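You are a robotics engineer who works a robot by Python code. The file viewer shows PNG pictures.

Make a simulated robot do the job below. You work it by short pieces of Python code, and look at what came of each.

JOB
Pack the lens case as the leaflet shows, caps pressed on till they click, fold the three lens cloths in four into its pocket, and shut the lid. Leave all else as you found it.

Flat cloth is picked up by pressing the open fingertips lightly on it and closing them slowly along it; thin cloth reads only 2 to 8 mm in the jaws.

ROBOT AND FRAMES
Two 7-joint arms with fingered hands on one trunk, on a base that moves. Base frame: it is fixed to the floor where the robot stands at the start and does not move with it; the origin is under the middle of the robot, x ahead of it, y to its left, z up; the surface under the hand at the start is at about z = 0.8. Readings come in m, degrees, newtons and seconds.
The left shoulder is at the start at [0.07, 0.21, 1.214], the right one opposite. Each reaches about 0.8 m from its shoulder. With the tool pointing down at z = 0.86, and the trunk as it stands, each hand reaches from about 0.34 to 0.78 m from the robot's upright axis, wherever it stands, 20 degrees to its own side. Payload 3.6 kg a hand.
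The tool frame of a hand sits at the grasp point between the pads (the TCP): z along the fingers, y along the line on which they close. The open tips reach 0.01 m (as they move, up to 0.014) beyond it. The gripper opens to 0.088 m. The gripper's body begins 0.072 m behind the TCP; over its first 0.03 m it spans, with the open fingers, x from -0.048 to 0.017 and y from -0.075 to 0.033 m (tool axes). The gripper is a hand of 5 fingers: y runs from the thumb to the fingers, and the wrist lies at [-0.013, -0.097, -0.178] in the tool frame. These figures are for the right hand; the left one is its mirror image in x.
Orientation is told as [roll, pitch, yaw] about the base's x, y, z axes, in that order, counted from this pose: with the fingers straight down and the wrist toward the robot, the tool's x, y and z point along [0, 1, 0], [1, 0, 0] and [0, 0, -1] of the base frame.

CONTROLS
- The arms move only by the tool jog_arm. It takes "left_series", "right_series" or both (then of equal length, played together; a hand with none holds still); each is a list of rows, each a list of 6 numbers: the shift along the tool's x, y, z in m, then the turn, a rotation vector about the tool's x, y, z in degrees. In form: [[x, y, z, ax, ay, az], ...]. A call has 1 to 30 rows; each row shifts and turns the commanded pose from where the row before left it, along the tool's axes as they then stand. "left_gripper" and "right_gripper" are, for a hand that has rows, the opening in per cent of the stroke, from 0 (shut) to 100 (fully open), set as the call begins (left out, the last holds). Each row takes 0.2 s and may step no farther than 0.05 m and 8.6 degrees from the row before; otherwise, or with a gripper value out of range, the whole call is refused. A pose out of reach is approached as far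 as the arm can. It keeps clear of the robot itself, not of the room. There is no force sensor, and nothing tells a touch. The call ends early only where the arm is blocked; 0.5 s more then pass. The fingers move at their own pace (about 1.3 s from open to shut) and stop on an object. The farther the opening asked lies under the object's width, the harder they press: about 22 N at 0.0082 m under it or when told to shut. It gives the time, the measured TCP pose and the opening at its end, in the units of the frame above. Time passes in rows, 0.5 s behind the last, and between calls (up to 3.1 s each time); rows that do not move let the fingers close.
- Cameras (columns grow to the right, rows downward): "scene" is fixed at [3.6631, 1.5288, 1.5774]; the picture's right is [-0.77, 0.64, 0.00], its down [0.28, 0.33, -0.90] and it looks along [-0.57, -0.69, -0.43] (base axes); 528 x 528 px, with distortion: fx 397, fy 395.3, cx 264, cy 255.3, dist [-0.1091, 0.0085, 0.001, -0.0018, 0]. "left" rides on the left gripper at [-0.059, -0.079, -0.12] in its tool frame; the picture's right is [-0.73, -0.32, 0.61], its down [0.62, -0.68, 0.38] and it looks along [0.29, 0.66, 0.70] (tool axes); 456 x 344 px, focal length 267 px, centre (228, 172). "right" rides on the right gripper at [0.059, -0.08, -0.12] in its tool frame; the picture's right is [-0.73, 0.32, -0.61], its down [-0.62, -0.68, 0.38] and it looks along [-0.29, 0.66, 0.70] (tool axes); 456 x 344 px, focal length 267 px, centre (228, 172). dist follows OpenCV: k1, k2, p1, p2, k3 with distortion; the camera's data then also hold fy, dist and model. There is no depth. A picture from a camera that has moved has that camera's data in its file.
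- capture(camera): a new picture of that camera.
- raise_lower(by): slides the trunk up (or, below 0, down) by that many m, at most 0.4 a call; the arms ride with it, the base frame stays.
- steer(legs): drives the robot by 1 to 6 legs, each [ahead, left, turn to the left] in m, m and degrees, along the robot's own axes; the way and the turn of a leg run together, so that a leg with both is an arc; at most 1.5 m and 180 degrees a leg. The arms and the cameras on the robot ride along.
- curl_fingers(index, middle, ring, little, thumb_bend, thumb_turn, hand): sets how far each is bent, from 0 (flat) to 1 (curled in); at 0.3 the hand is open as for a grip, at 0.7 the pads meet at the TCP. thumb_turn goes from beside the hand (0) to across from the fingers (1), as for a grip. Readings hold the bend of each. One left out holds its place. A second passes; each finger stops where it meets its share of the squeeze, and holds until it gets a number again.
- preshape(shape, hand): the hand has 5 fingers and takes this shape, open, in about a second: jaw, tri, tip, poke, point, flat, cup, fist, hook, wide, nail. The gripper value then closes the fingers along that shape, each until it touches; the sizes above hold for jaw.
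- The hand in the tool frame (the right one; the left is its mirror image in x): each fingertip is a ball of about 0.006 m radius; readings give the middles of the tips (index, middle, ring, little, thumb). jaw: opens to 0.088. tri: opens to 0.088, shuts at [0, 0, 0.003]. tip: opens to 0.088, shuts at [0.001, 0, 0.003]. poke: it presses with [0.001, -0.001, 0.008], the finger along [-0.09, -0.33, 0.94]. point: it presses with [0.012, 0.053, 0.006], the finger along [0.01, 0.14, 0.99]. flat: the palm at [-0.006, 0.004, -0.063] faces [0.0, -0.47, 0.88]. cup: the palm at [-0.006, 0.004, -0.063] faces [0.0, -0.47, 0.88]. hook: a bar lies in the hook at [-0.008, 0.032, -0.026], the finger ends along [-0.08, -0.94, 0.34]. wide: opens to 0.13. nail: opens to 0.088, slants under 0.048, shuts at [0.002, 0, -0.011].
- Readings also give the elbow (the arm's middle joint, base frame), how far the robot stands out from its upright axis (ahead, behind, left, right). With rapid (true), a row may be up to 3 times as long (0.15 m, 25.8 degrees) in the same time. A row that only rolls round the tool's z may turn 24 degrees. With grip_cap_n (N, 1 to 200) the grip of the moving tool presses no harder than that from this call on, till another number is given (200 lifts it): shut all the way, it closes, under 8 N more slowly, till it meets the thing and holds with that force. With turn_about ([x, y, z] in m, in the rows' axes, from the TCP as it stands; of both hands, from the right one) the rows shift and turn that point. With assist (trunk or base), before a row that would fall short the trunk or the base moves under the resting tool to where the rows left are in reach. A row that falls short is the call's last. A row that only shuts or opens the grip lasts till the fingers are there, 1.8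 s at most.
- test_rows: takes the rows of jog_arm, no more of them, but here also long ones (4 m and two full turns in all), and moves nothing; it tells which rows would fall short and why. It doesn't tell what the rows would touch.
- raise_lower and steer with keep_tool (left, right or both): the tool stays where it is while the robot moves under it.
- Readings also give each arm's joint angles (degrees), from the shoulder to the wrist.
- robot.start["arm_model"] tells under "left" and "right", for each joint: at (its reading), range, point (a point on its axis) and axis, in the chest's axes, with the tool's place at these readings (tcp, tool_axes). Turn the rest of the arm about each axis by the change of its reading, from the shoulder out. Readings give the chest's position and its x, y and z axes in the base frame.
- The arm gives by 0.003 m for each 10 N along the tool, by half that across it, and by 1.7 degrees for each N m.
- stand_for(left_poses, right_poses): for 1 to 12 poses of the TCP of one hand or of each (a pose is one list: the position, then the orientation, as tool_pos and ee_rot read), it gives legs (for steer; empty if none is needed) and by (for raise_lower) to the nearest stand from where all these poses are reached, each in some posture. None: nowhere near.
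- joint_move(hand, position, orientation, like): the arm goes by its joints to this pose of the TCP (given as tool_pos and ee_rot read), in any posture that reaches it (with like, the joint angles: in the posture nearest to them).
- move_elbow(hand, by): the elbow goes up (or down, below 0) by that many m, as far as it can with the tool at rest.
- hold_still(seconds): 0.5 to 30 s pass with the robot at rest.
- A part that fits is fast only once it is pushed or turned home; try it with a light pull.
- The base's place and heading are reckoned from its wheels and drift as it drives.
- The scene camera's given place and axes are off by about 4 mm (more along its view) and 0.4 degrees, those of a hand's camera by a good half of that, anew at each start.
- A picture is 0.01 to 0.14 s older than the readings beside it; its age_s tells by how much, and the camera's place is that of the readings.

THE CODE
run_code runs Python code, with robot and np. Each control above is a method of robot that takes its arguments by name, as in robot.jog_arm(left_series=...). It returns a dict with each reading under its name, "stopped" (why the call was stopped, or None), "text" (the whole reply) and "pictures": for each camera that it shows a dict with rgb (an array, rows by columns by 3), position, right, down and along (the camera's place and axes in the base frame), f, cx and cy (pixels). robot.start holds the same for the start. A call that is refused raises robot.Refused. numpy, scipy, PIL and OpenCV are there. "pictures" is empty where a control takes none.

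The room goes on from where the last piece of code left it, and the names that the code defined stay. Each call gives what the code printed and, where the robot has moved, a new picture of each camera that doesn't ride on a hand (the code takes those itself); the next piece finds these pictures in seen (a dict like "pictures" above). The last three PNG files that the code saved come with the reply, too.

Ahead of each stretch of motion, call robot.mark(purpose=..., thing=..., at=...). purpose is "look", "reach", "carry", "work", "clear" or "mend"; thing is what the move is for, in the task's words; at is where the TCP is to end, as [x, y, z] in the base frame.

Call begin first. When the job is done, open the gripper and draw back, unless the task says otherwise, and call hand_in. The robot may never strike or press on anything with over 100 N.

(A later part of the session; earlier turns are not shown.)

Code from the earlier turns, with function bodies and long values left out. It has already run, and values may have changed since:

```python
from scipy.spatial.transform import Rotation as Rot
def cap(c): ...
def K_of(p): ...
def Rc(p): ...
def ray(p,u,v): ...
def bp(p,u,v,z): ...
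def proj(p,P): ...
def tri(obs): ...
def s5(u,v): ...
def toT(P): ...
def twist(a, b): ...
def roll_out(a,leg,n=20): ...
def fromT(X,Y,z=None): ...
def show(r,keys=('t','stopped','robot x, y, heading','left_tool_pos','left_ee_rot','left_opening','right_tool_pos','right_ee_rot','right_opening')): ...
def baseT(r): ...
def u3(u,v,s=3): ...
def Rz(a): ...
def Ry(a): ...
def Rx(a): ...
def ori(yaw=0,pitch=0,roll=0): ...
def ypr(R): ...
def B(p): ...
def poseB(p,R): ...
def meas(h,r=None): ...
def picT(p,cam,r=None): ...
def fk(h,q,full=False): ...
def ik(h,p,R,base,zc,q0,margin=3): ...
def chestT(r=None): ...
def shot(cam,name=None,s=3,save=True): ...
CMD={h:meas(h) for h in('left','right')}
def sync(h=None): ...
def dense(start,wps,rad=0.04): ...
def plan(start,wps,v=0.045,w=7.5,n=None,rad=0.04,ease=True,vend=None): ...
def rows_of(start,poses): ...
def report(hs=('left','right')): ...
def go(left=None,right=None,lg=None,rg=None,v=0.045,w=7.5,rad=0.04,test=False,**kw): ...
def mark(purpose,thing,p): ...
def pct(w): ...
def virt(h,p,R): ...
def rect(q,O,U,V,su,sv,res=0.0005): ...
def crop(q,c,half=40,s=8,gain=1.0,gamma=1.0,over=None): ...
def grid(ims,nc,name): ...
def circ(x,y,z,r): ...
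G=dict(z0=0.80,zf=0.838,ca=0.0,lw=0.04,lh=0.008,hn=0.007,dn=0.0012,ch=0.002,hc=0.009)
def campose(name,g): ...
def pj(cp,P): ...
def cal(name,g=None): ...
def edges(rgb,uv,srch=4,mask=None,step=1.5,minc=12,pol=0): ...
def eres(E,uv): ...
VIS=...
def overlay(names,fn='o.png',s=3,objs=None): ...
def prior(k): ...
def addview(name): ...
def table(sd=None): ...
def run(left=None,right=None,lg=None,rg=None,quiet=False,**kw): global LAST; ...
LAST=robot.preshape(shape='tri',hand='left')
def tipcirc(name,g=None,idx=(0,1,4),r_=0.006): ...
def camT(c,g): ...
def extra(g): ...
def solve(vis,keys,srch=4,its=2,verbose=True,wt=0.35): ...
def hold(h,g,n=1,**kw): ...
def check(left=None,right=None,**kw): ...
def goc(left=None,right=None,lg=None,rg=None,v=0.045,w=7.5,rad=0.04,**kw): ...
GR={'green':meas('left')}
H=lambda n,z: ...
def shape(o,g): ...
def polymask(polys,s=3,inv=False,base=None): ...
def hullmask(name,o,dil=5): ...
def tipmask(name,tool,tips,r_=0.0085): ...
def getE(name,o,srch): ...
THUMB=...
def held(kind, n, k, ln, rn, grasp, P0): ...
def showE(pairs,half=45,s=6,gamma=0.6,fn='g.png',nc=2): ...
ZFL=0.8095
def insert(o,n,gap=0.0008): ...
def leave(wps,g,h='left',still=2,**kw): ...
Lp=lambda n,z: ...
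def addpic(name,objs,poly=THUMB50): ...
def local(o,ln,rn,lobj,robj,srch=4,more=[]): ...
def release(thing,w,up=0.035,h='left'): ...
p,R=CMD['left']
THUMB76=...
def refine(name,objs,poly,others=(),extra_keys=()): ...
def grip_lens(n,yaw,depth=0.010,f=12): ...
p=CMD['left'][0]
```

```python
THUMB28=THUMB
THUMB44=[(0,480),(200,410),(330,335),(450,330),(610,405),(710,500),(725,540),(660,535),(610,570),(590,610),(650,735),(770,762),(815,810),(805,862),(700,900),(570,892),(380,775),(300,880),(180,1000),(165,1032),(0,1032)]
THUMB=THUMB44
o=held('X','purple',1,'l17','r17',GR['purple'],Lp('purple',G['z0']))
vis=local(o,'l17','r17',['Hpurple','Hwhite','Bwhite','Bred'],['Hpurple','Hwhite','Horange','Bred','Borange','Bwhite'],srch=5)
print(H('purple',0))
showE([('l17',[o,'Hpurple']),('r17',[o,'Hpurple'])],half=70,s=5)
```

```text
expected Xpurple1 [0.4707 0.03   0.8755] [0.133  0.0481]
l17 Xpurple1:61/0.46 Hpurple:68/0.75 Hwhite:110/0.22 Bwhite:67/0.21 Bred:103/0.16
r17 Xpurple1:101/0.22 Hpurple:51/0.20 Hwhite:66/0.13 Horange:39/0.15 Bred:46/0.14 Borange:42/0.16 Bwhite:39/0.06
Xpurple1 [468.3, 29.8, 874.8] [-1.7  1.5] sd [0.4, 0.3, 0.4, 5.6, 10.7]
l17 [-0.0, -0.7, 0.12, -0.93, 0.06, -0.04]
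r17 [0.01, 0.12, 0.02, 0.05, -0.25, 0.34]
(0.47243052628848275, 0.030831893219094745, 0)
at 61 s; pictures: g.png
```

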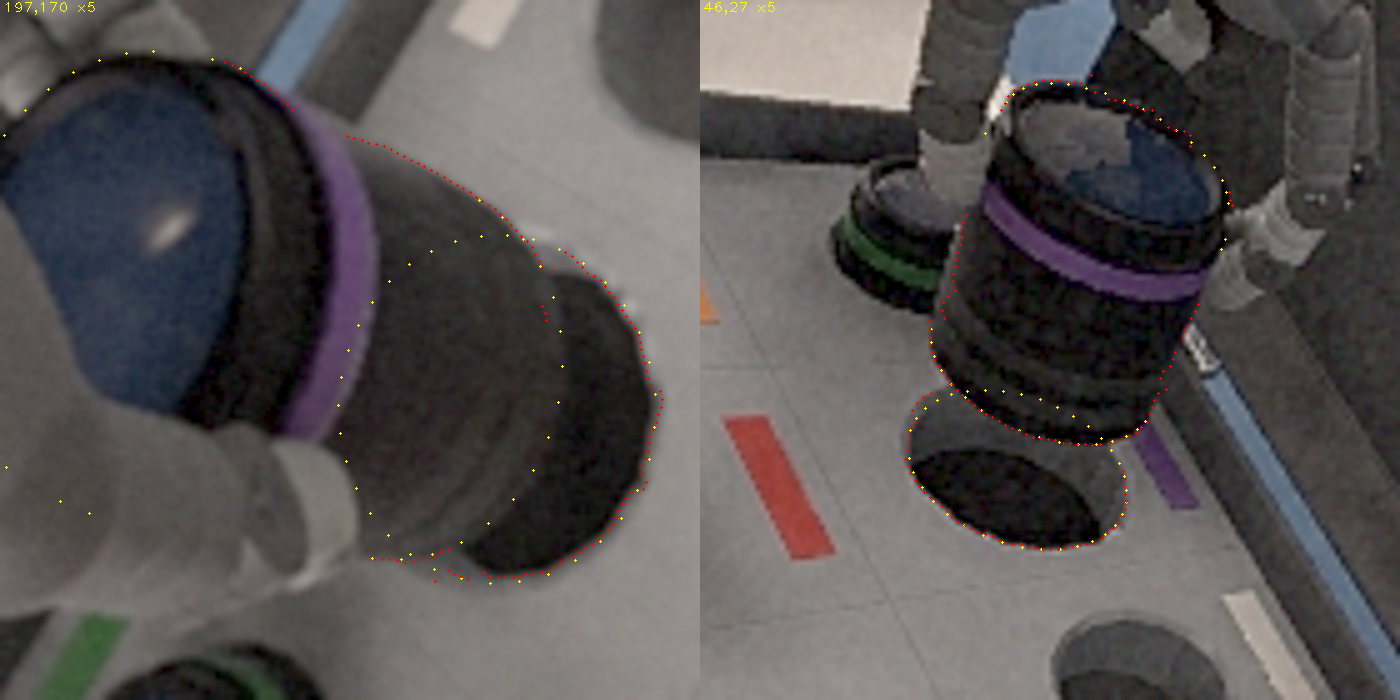

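```python
def insert(o,n,gap=0.0008,k=0.8):
    sync('left');p,R=CMD['left']
    P=np.array([G[o+s] for s in 'xyz']);Q=Rot.from_rotvec([-k*G[o+'a'],-k*G[o+'b'],0]).as_matrix()
    def at(z): return (np.array([G[f'H{n}x'],G[f'H{n}y'],z])+Q@(p-P),Q@R)
    z1=G['zf']+0.006
    a=at(z1);m=at((z1+P[2])/2);b=at(ZFL+gap)
    ps=plan(CMD['left'],[(*m,0.005),a],v=0.016,ease=False)+plan(a,[b],v=0.009)
    run(left=ps);print(LAST['left_fingertips'])
def seatview(n,k):
    shot('left',f'l{k}',save=False);shot('right',f'r{k}',save=False)
    grid([crop(cal(f'l{k}'),H(n,0.85),70,5,gamma=0.6),crop(cal(f'r{k}'),H(n,0.85),50,7,gamma=0.6)],2,'g.png')
insert(o,'purple');seatview('purple',18)
```

```text
t 63.0 stopped None
left [0.4741 0.0272 0.8625] [-25.   -0.5   1.7] err [-0.  -0.8  0.9] [-0.24  0.08  0.11] open 0.0443 q [61.3, 16.3, -72.9, 65.3, 43.9, -51.6, 26.9]
[[-0.0065, 0.0277, 0.0036], [0.0064, 0.0279, 0.0034], [0.0215, -0.0039, -0.0548], [0.0316, -0.0035, -0.0582], [-0.0003, -0.0307, 0.0026]]
at 63 s; pictures: scene, g.png
```

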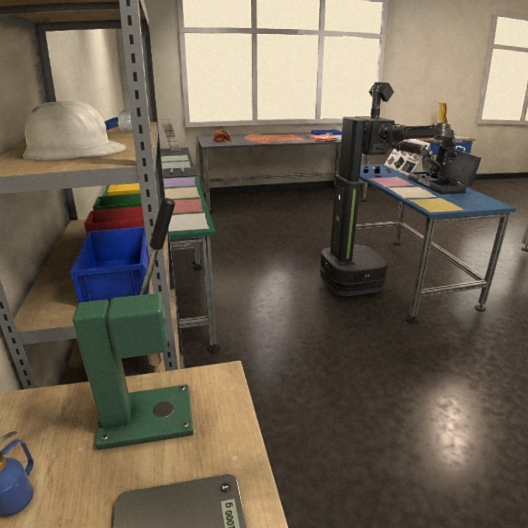

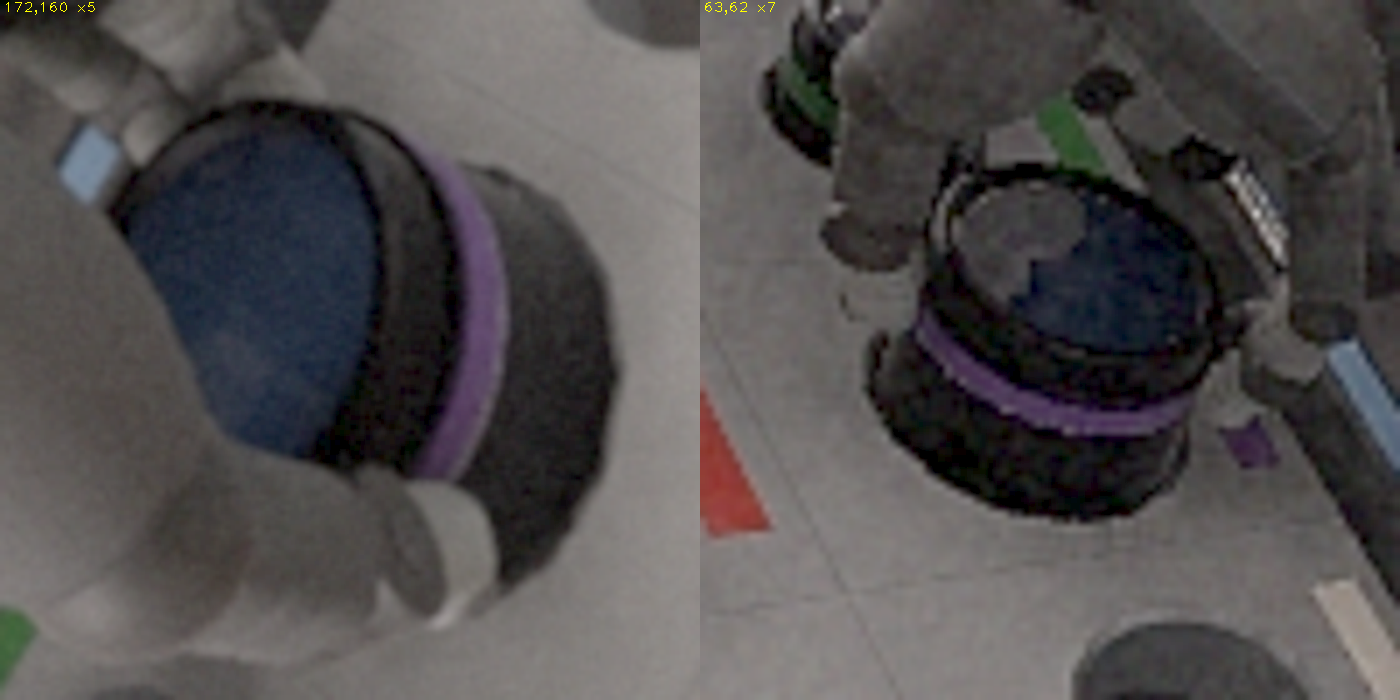

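```python
release('purple lens',0.063)
mark('reach','orange lens',Lp('orange',0.848))
p,R=CMD['left']
goc(left=[(p+[-0.02,0.015,0.035],R,0.03),(Lp('orange',0.935),ori(5),0.03),(Lp('orange',0.90),ori(5))],lg=pct(0.07))
l19=shot('left','l19');r19=shot('right','r19',save=False)
grid([crop(cal('r19'),H('purple',0.85),70,5,gamma=0.6)],1,'g.png')
refine('l19',['Lorange'],THUMB76)
```

```text
t 65.8 stopped None
left [0.474  0.0294 0.8957] [-25.   -0.5   1.7] err [-0.1  2.3 -1.8] [ 0.  0. -0.] open 0.0637 q [63.5, 18.0, -71.4, 69.6, 45.2, -56.1, 27.3]
t 69.9 stopped None
left [0.1713 0.3787 0.8983] [4.7 0.  0. ] err [ 0.9  2.5 -1.7] [ 0.   0.  -0.3] open 0.0705 q [39.3, 103.0, -78.7, 134.6, 22.9, -36.3, 76.7]
l2 Lorange:85/0.24
l3 Lorange:58/0.11
l19 Lorange:160/0.11
{'Lorangex': (170.3, 0.2), 'Lorangey': (376.2, 0.2), 'Loranger': (23.5, 0.1), 'Lorangeh': (56.8, 0.5), 'vl19_0': (0.0, 0.3), 'vl19_1': (-0.0, 0.3), 'vl19_2': (-0.1, 0.4), 'vl19_3': (-0.2, 0.9), 'vl19_4': (-0.1, 0.9), 'vl19_5': (-0.0, 1.0)}
at 70 s; pictures: scene, left.png, g.png
```

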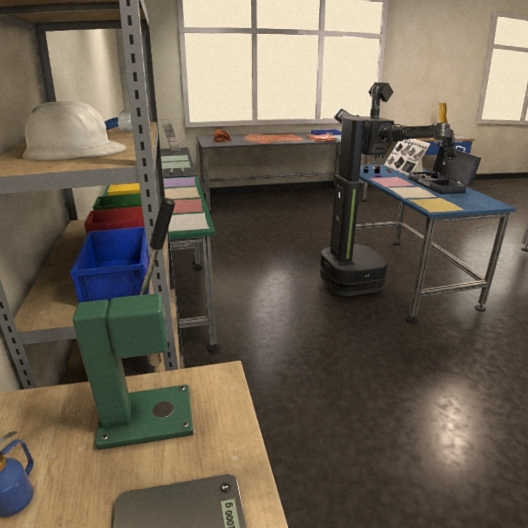

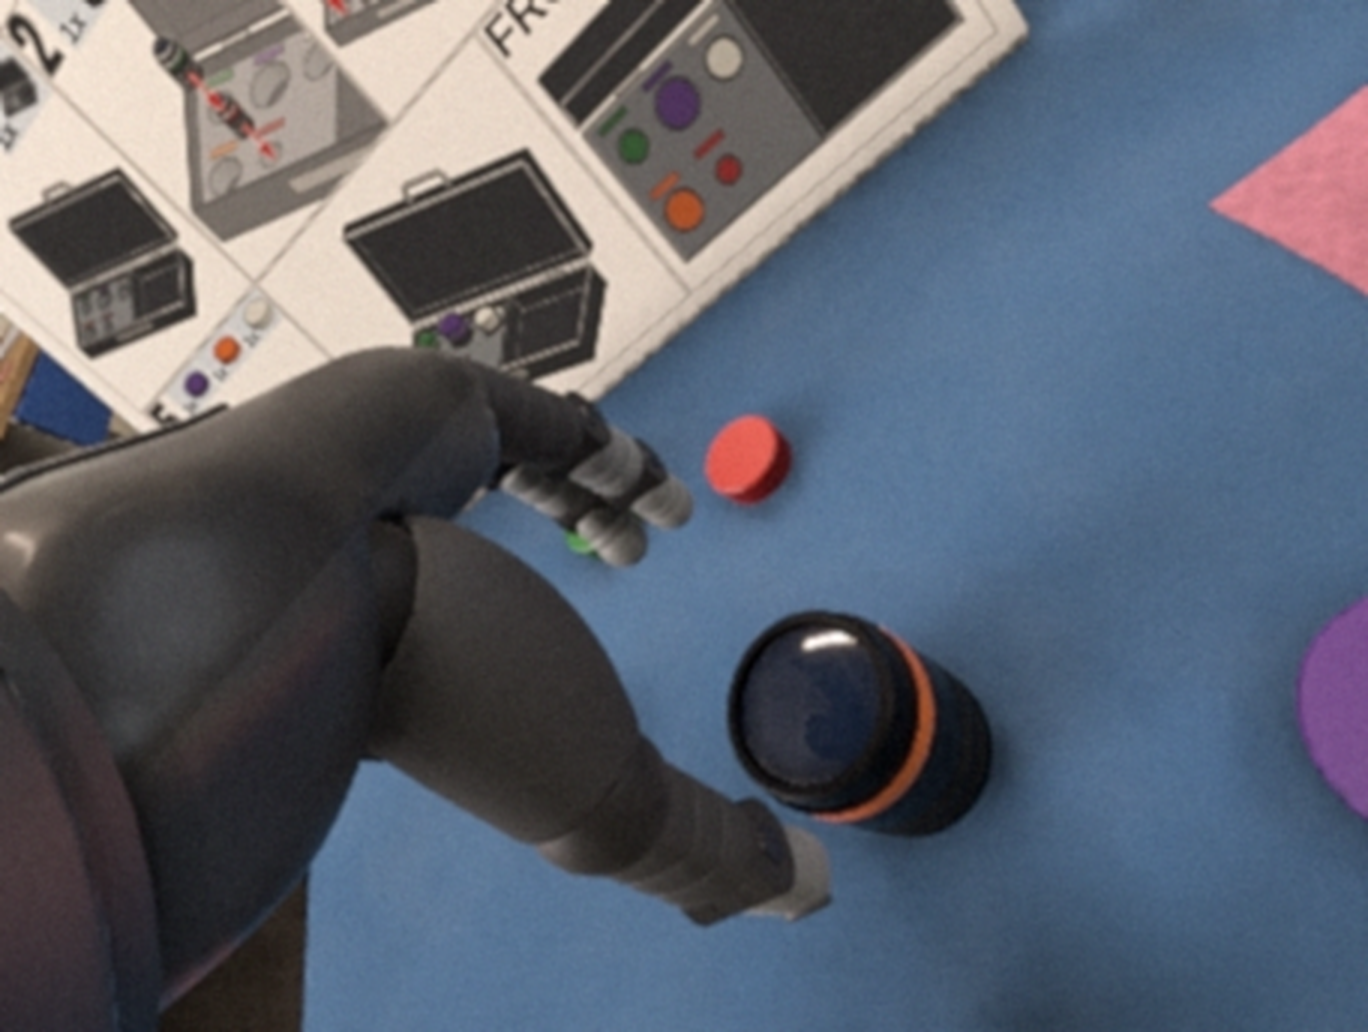

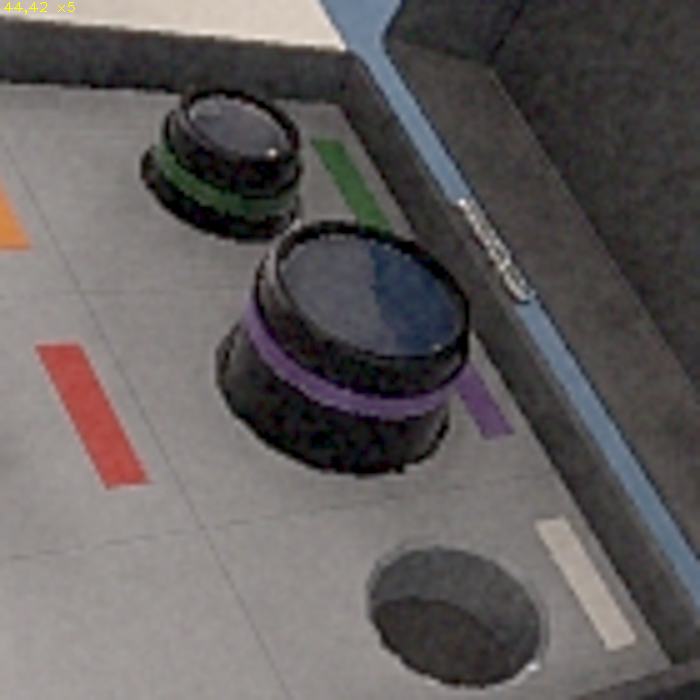

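```python
def grip_lens(n,yaw,depth=0.010,f=12):
    sync('left')
    zg=G['z0']+G[f'L{n}h']-depth+0.003
    goc(left=[(Lp(n,zg),ori(yaw))],v=0.03)
    hold('left',0,n=3,grip_cap_n=f)
    print(LAST['left_fingertips']);GR[n]=meas('left')
    if not abs(LAST['left_opening']-(2*G[f'L{n}r']-0.005))<0.008: raise RuntimeError('odd grip')
    return zg
zg=grip_lens('orange',5,0.013,13)
l20=shot('left','l20',save=False)
mark('carry','orange lens',H('orange',0.857))
sync('left');p=CMD['left'][0]
goc(left=[((p[0],p[1],0.935),ori(5)),(H('orange',0.938),ori(-15),0.02),(H('orange',0.92),ori(-15))])
print(LAST['left_fingertips'])
l21=shot('left','l21');r21=shot('right','r21',save=False)
o=held('X','orange',1,'l21','r21',GR['orange'],Lp('orange',G['z0']))
vis=local(o,'l21','r21',['Horange','Hwhite','Bwhite','Bred','Borange'],['Hwhite','Horange','Bred','Bwhite'],srch=5)
print(H('orange',0))
showE([('l21',[o,'Horange']),('r21',[o,'Horange'])],half=70,s=5)
```

```text
t 70.9 stopped None
left [0.1697 0.3764 0.8489] [5.2 0.  0. ] err [-0.5  0.2  0.1] [0.  0.  0.2] open 0.0705 q [37.7, 96.2, -84.8, 129.3, 10.0, -36.5, 86.2]
t 73.2 stopped None
left [0.1701 0.3765 0.8486] [5.2 0.  0. ] err [-0.1  0.3 -0.2] [0.  0.  0.2] open 0.04 q [37.7, 96.2, -84.8, 129.3, 10.0, -36.5, 86.2]
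[[-0.008, 0.0258, 0.0036], [0.0076, 0.0261, 0.0032], [0.0207, -0.0058, -0.0521], [0.0305, -0.0059, -0.0566], [0.0001, -0.0279, 0.0021]]
t 76.6 stopped None
left [0.3735 0.108  0.9201] [-14.9   0.    0.4] err [-0.6 -0.3  0.1] [ 0.39 -0.1   0.1 ] open 0.0395 q [57.7, 40.4, -70.0, 106.3, 38.5, -69.2, 49.5]
[[-0.0078, 0.0254, 0.0044], [0.0076, 0.0261, 0.0032], [0.0208, -0.0048, -0.055], [0.031, -0.0058, -0.0593], [0.0001, -0.0279, 0.0021]]
expected Xorange1 [0.3736 0.1079 0.8735] [ 0.3865 -0.1029]
l21 Xorange1:78/0.27 Horange:67/0.52 Hwhite:85/0.35 Bwhite:57/0.18 Bred:74/0.14
r21 Xorange1:37/0.10 Hwhite:66/0.18 Horange:30/0.19 Bred:46/0.21 Bwhite:39/0.09
Xorange1 [372.1, 109.9, 873.2] [ 2.1 -0.7] sd [0.3, 0.3, 0.5, 6.7, 8.9]
l21 [0.03, -0.42, 0.23, -0.64, -0.33, -0.72]
r21 [0.01, 0.08, 0.05, 0.05, -0.15, 0.41]
(0.37412163830269435, 0.10826362212746313, 0)
at 77 s; pictures: scene, left.png, g.png
```

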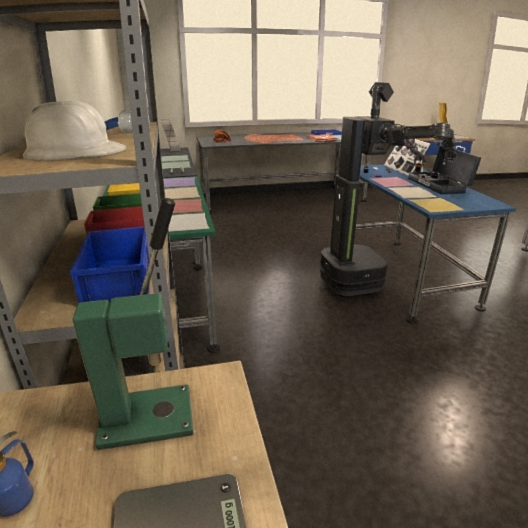

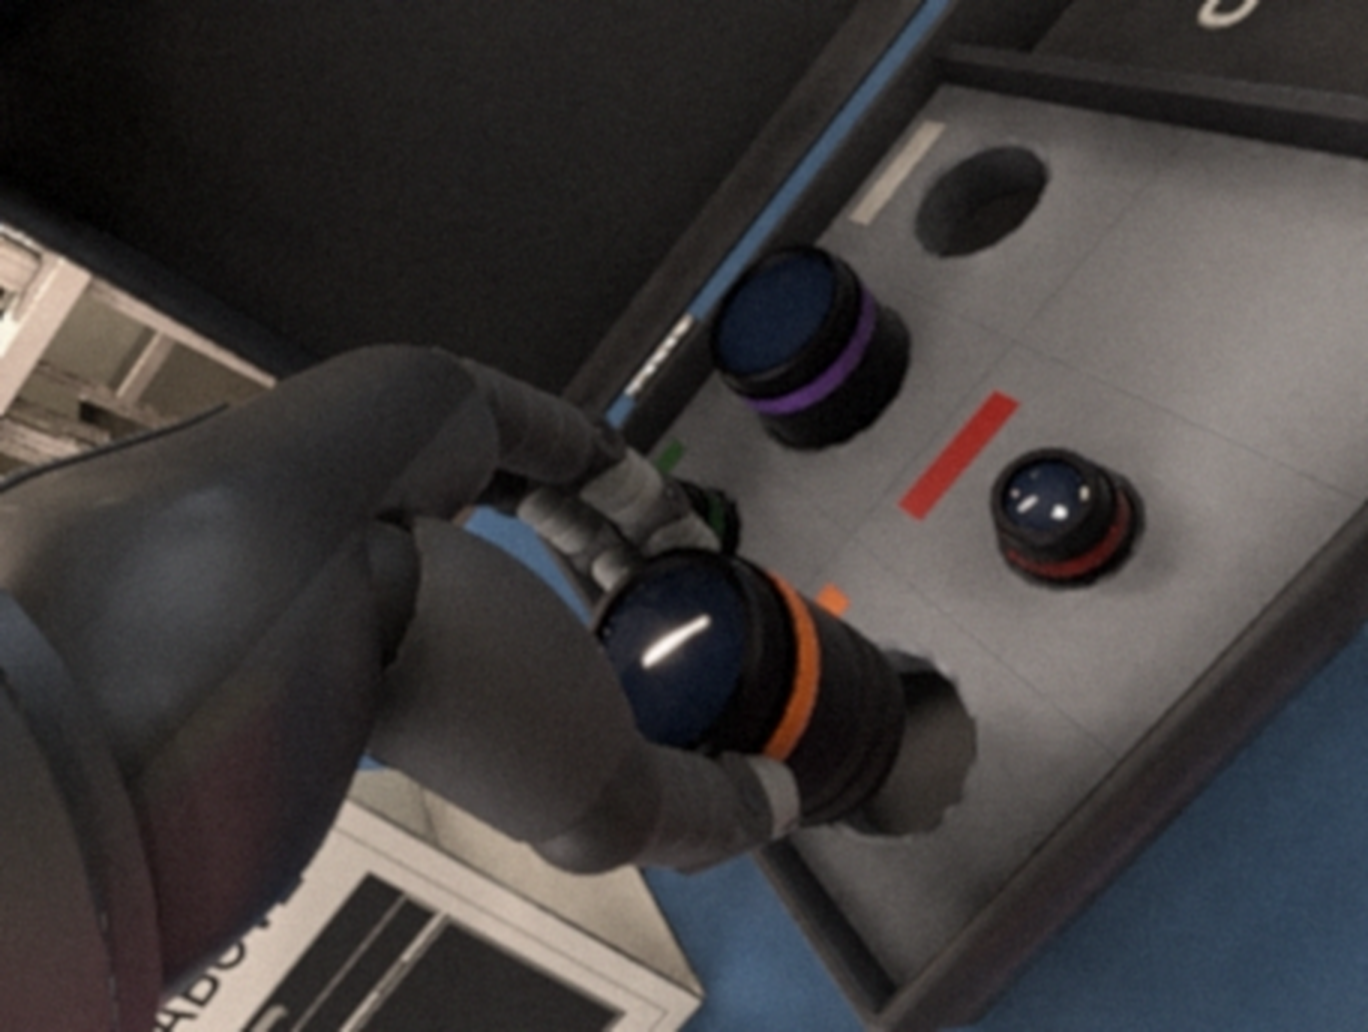

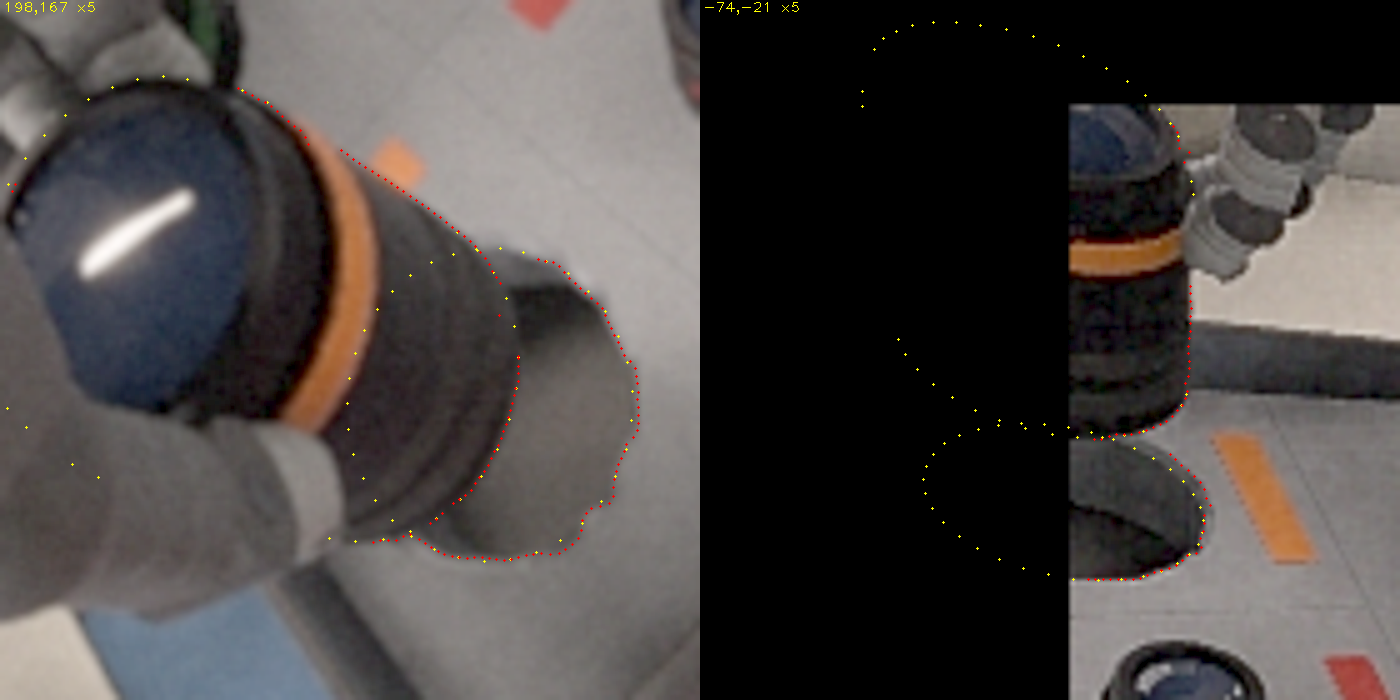

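```python
insert(o,'orange',k=0.7);seatview('orange',22)
```

```text
t 78.2 stopped None
left [0.376  0.1068 0.8586] [-14.9   0.   -1.1] err [ 0.1 -0.6  1.4] [ 0.01 -0.07  0.  ] open 0.0391 q [51.6, 38.5, -71.3, 99.6, 33.7, -60.8, 49.3]
[[-0.0068, 0.0255, 0.0028], [0.0076, 0.0261, 0.0032], [0.0205, -0.0044, -0.0549], [0.031, -0.0058, -0.0593], [-0.001, -0.0286, 0.0022]]
at 78 s; pictures: scene, g.png
```

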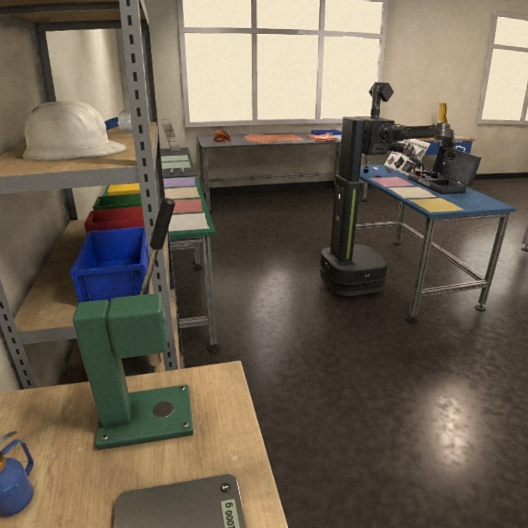

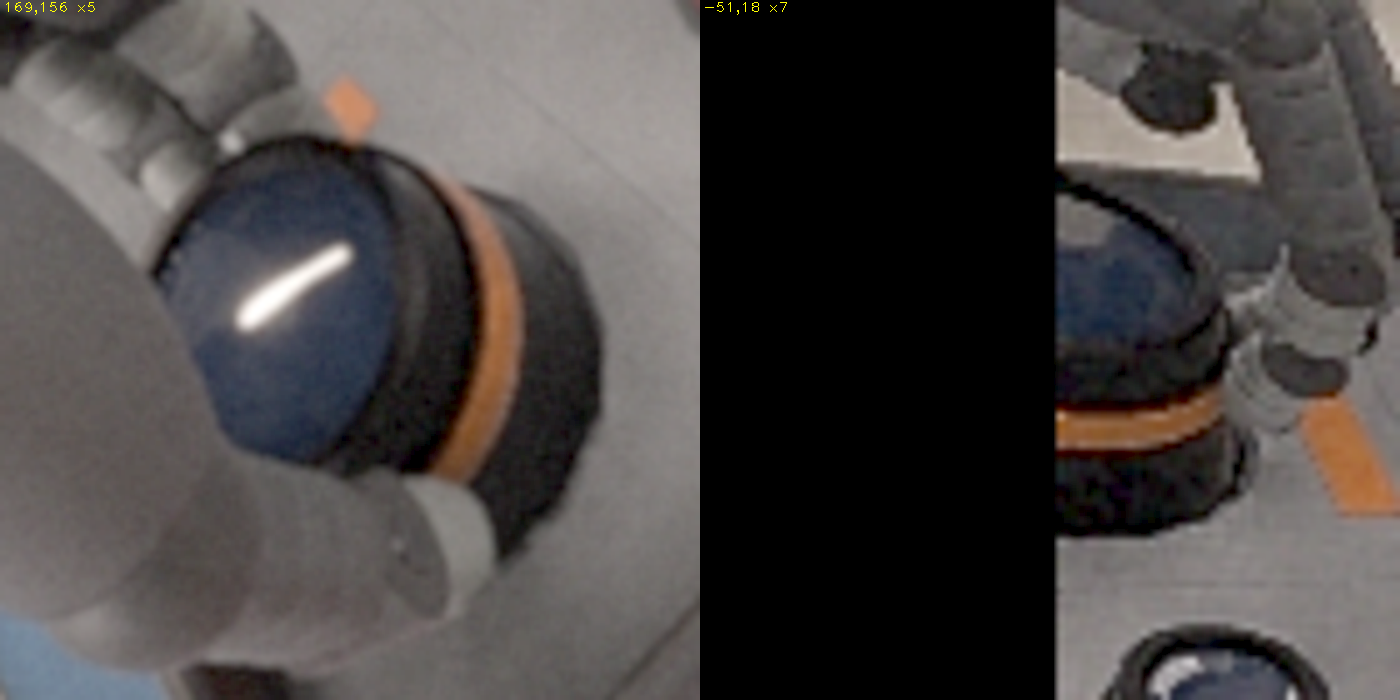

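```python
release('orange lens',0.056)
mark('reach','white lens',Lp('white',0.845))
p,R=CMD['left']
goc(left=[(p+[-0.02,0.02,0.02],R,0.03),(Lp('white',0.92),ori(-10),0.03),(Lp('white',0.895),ori(-10))],lg=pct(0.064))
l23=shot('left','l23')
refine('l23',['Lwhite'],THUMB76)
```

```text
t 80.2 stopped None
left [0.376  0.108  0.8923] [-14.9   0.   -1.1] err [ 0.1  1.2 -1.3] [-0.  0. -0.] open 0.0559 q [54.1, 39.7, -69.5, 103.1, 36.8, -65.0, 48.6]
t 83.8 stopped None
left [0.0828 0.4081 0.892 ] [-10.2   0.2  -0.3] err [ 0.7  0.8 -3. ] [-0.26  0.25 -0.2 ] open 0.0644 q [46.3, 118.1, -98.4, 133.9, 16.5, -10.2, 62.0]
l2 Lwhite:81/0.23
l23 Lwhite:148/0.15
{'Lwhitex': (82.0, 0.3), 'Lwhitey': (407.3, 0.3), 'Lwhiter': (20.7, 0.2), 'Lwhiteh': (51.7, 0.6), 'vl23_0': (0.3, 0.3), 'vl23_1': (0.0, 0.3), 'vl23_2': (0.0, 0.4), 'vl23_3': (-0.0, 0.9), 'vl23_4': (-0.4, 0.9), 'vl23_5': (-0.1, 1.0)}
at 84 s; pictures: scene, left.png
```

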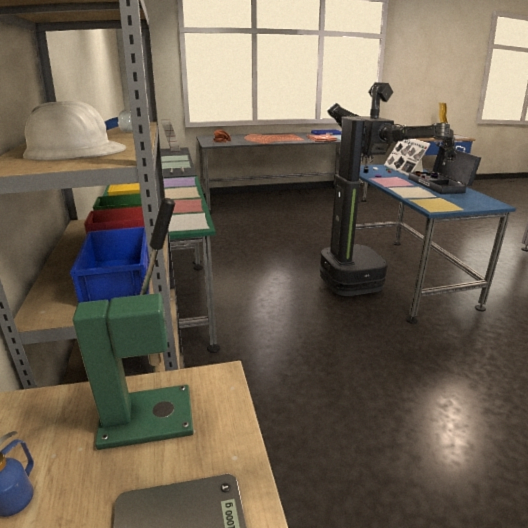

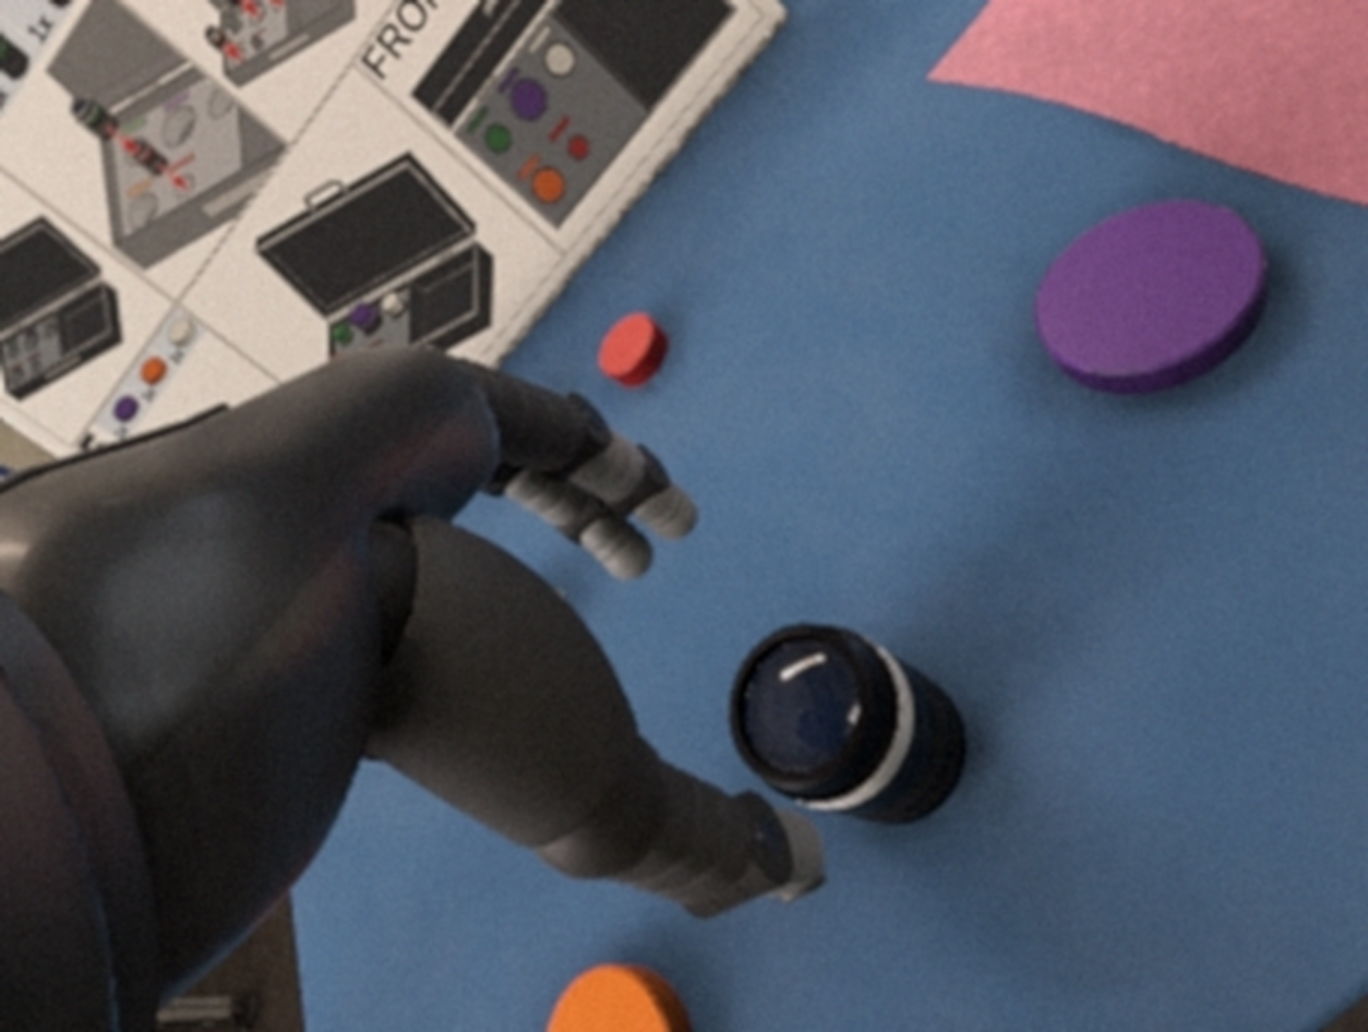

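```python
zg=grip_lens('white',-10,0.012,13)
l24=shot('left','l24',save=False)
mark('carry','white lens',H('white',0.853))
sync('left');p=CMD['left'][0]
goc(left=[((p[0]+0.004,p[1]-0.002,0.925),ori(-10)),((0.38,-0.01,0.94),ori(-25),0.1),(H('white',0.935),ori(-28),0.02),(H('white',0.915),ori(-28))])
print(LAST['left_fingertips'])
l25=shot('left','l25');r25=shot('right','r25')
THUMB=[(0,480),(200,410),(330,335),(450,330),(610,405),(710,495),(732,560),(680,558),(625,585),(605,625),(640,725),(770,738),(808,790),(790,840),(700,875),(580,878),(380,775),(300,880),(180,1000),(165,1032),(0,1032)]
o=held('X','white',1,'l25','r25',GR['white'],Lp('white',G['z0']))
vis=local(o,'l25','r25',['Hwhite','Bwhite','Bred'],['Hwhite','Bred','Bwhite'],srch=5)
print(H('white',0))
showE([('l25',[o,'Hwhite']),('r25',[o,'Hwhite'])],half=70,s=5)
```

```text
t 84.7 stopped None
left [0.0823 0.4069 0.8451] [-10.1  -0.3   0.1] err [ 0.3 -0.4  0.4] [ 0.05 -0.31 -0.1 ] open 0.0644 q [63.3, 112.5, -117.9, 128.6, 6.1, -12.6, 65.5]
t 87.2 stopped None
left [0.0825 0.4069 0.8452] [-10.1  -0.3   0.1] err [ 0.5 -0.4  0.5] [ 0.05 -0.31 -0.1 ] open 0.0333 q [63.2, 112.5, -117.9, 128.6, 6.1, -12.6, 65.5]
[[-0.0073, 0.0222, 0.0036], [0.0078, 0.0236, 0.0036], [0.0209, -0.0047, -0.053], [0.0304, -0.0064, -0.0586], [-0.0006, -0.0262, 0.0028]]
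t 91.9 stopped None
left [ 0.4718 -0.0423  0.9145] [-27.9   0.1   0.1] err [ 1.   1.8 -0.5] [0.14 0.04 0.1 ] open 0.0326 q [66.9, 8.0, -72.3, 62.1, 47.3, -57.2, 26.7]
[[-0.0078, 0.0213, 0.0029], [0.0083, 0.0226, 0.0041], [0.0221, -0.0032, -0.0547], [0.0314, -0.0052, -0.059], [-0.0002, -0.0264, 0.0017]]
expected Xwhite1 [ 0.4711 -0.0417  0.8713] [0.1872 0.3535]
l25 Xwhite1:47/0.15 Hwhite:62/0.48
r25 Xwhite1:77/0.30 Hwhite:43/0.20 Bred:46/0.18 Bwhite:15/0.05
Xwhite1 [469.7, -42.6, 870.6] [-1.5  2. ] sd [0.4, 0.2, 0.8, 18.4, 26.1]
l25 [0.39, -0.81, 0.19, -0.92, -0.53, -0.56]
r25 [0.1, 0.18, -0.01, 0.25, -0.22, 0.06]
(0.47074696025141816, -0.04413644106889568, 0)
at 92 s; pictures: scene, left.png, right.png, g.png
```

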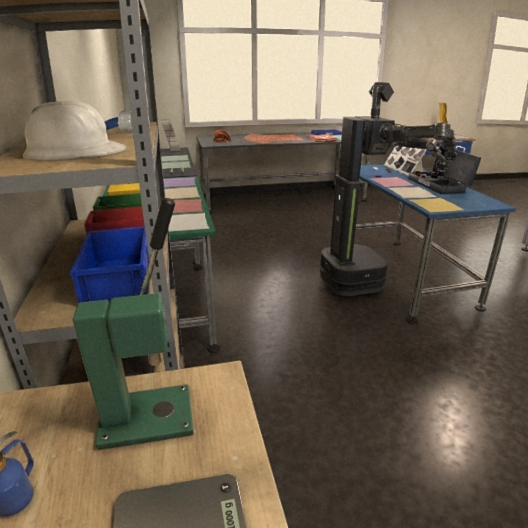

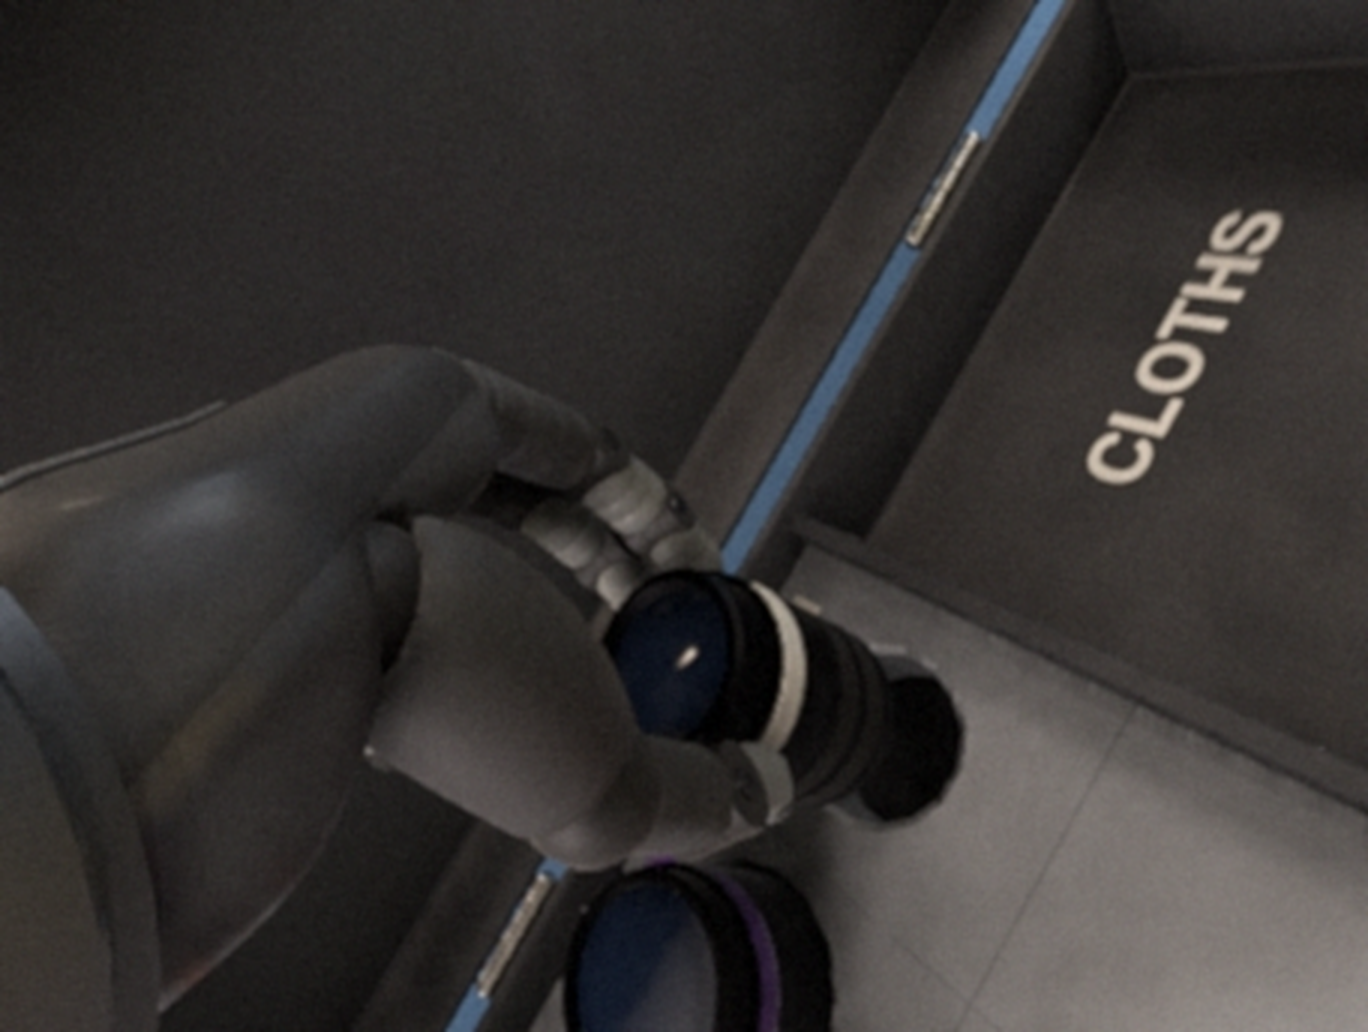

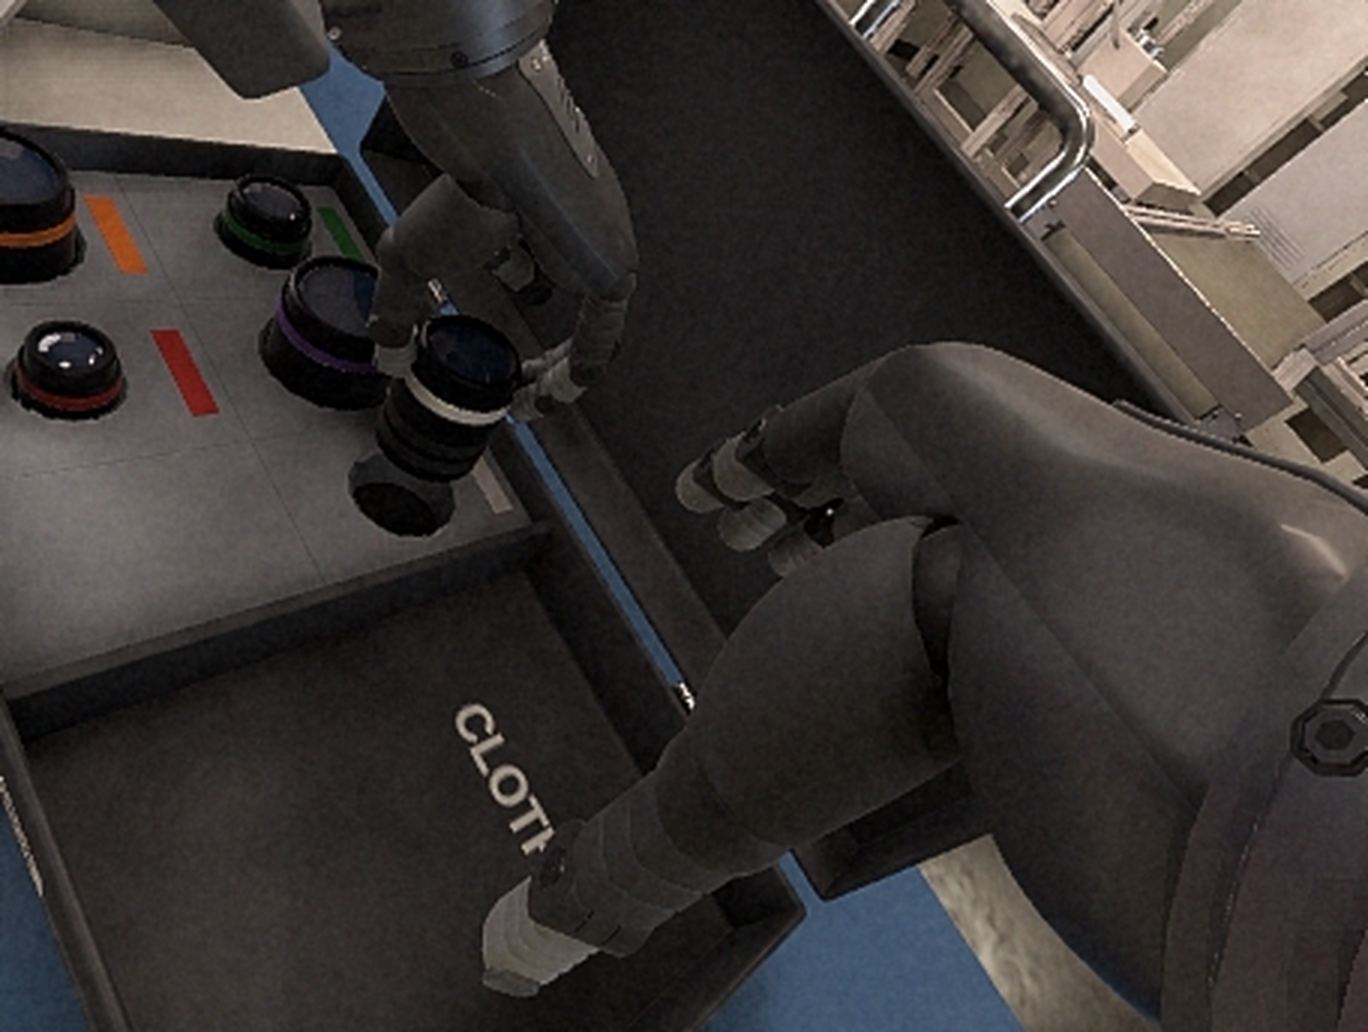

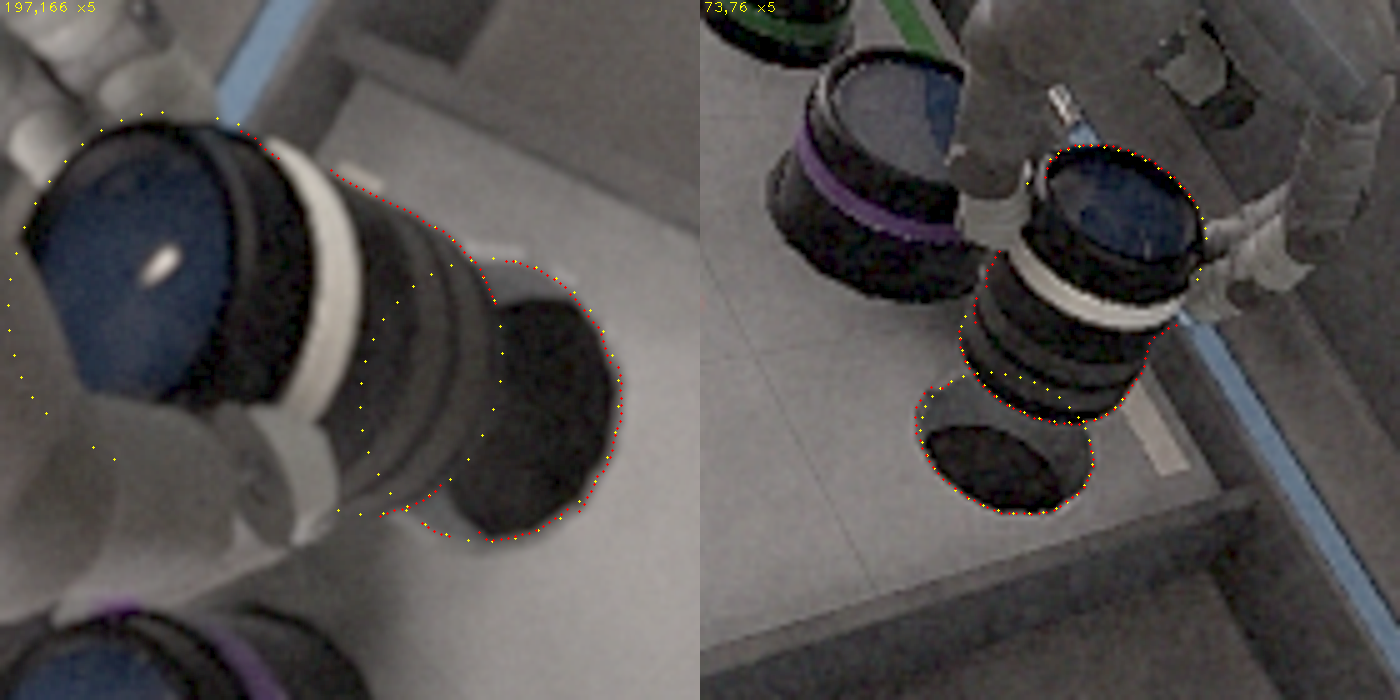

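```python
insert(o,'white',k=0.4);seatview('white',26)
```

```text
t 93.7 stopped None
left [ 0.4723 -0.0444  0.855 ] [-27.9  -0.2   0.7] err [ 0.1 -0.1  0.8] [-0.19  0.26  0.  ] open 0.0328 q [62.2, 4.7, -73.5, 53.9, 44.1, -49.6, 24.8]
[[-0.0078, 0.0213, 0.0029], [0.0083, 0.0226, 0.0041], [0.0221, -0.0032, -0.0547], [0.0314, -0.0052, -0.059], [0.0005, -0.0241, 0.0021]]
at 94 s; pictures: scene, g.png
```

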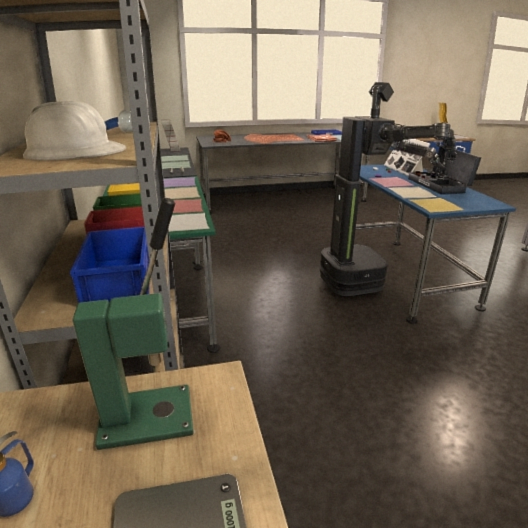

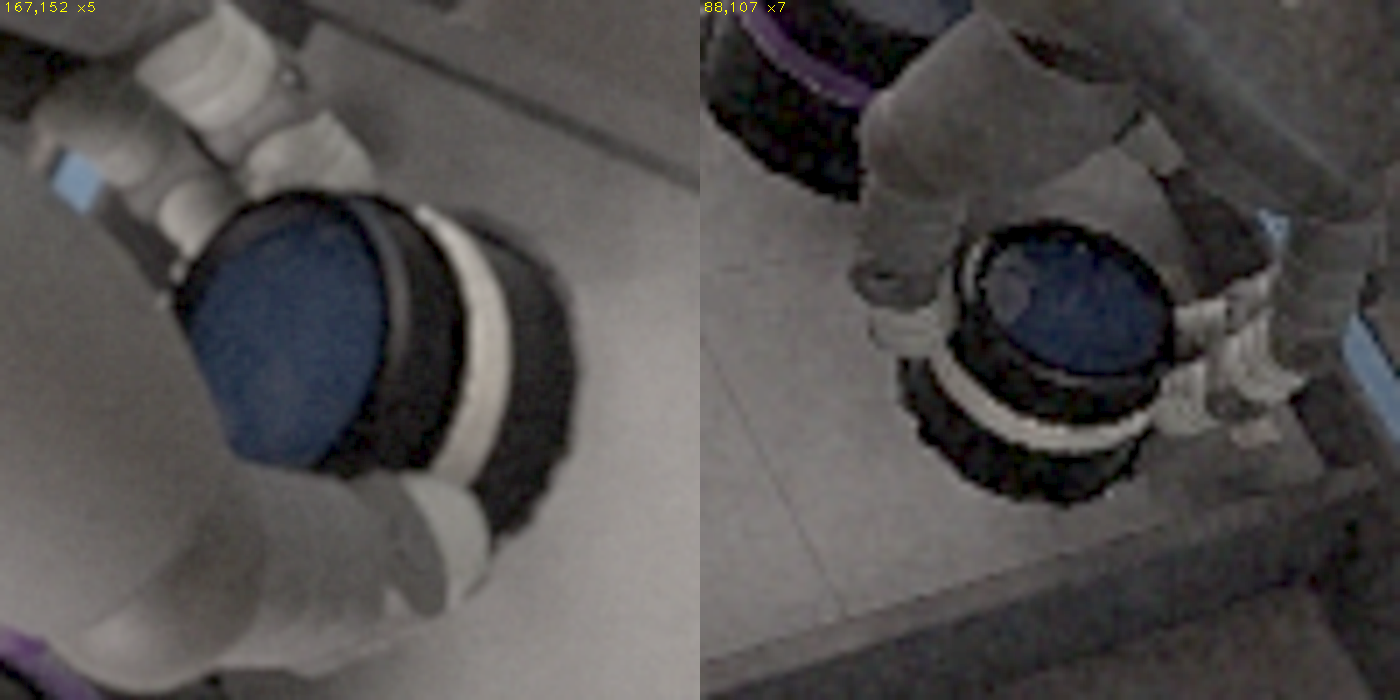

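```python
release('white lens',0.052,up=0.045)
l27=shot('left','l27',save=False)
Cp=lambda n,z:(G[f'C{n}x'],G[f'C{n}y'],z)
mark('reach','green cap',Cp('green',0.812))
p,R=CMD['left']
goc(left=[((0.39,0.03,0.925),ori(-20),0.05),((0.30,0.25,0.915),ori(0),0.1),(Cp('green',0.89),ori(10),0.025),(Cp('green',0.855),ori(10))],lg=pct(0.058))
l28=shot('left','l28');r28=shot('right','r28')
```

```text
t 95.8 stopped None
left [ 0.4724 -0.0439  0.8993] [-27.9  -0.2   0.7] err [ 0.1  0.5 -0.7] [-0.  0.  0.] open 0.0515 q [66.1, 7.2, -73.6, 60.4, 46.3, -55.1, 27.1]
t 99.9 stopped None
left [0.3138 0.4509 0.8538] [10.   0.  -0.2] err [-0.5  0.3 -1.2] [-0.2  -0.03  0.  ] open 0.0564 q [40.2, 79.7, -66.8, 97.5, 48.3, -35.4, 48.3]
at 100 s; pictures: scene, left.png, right.png
```

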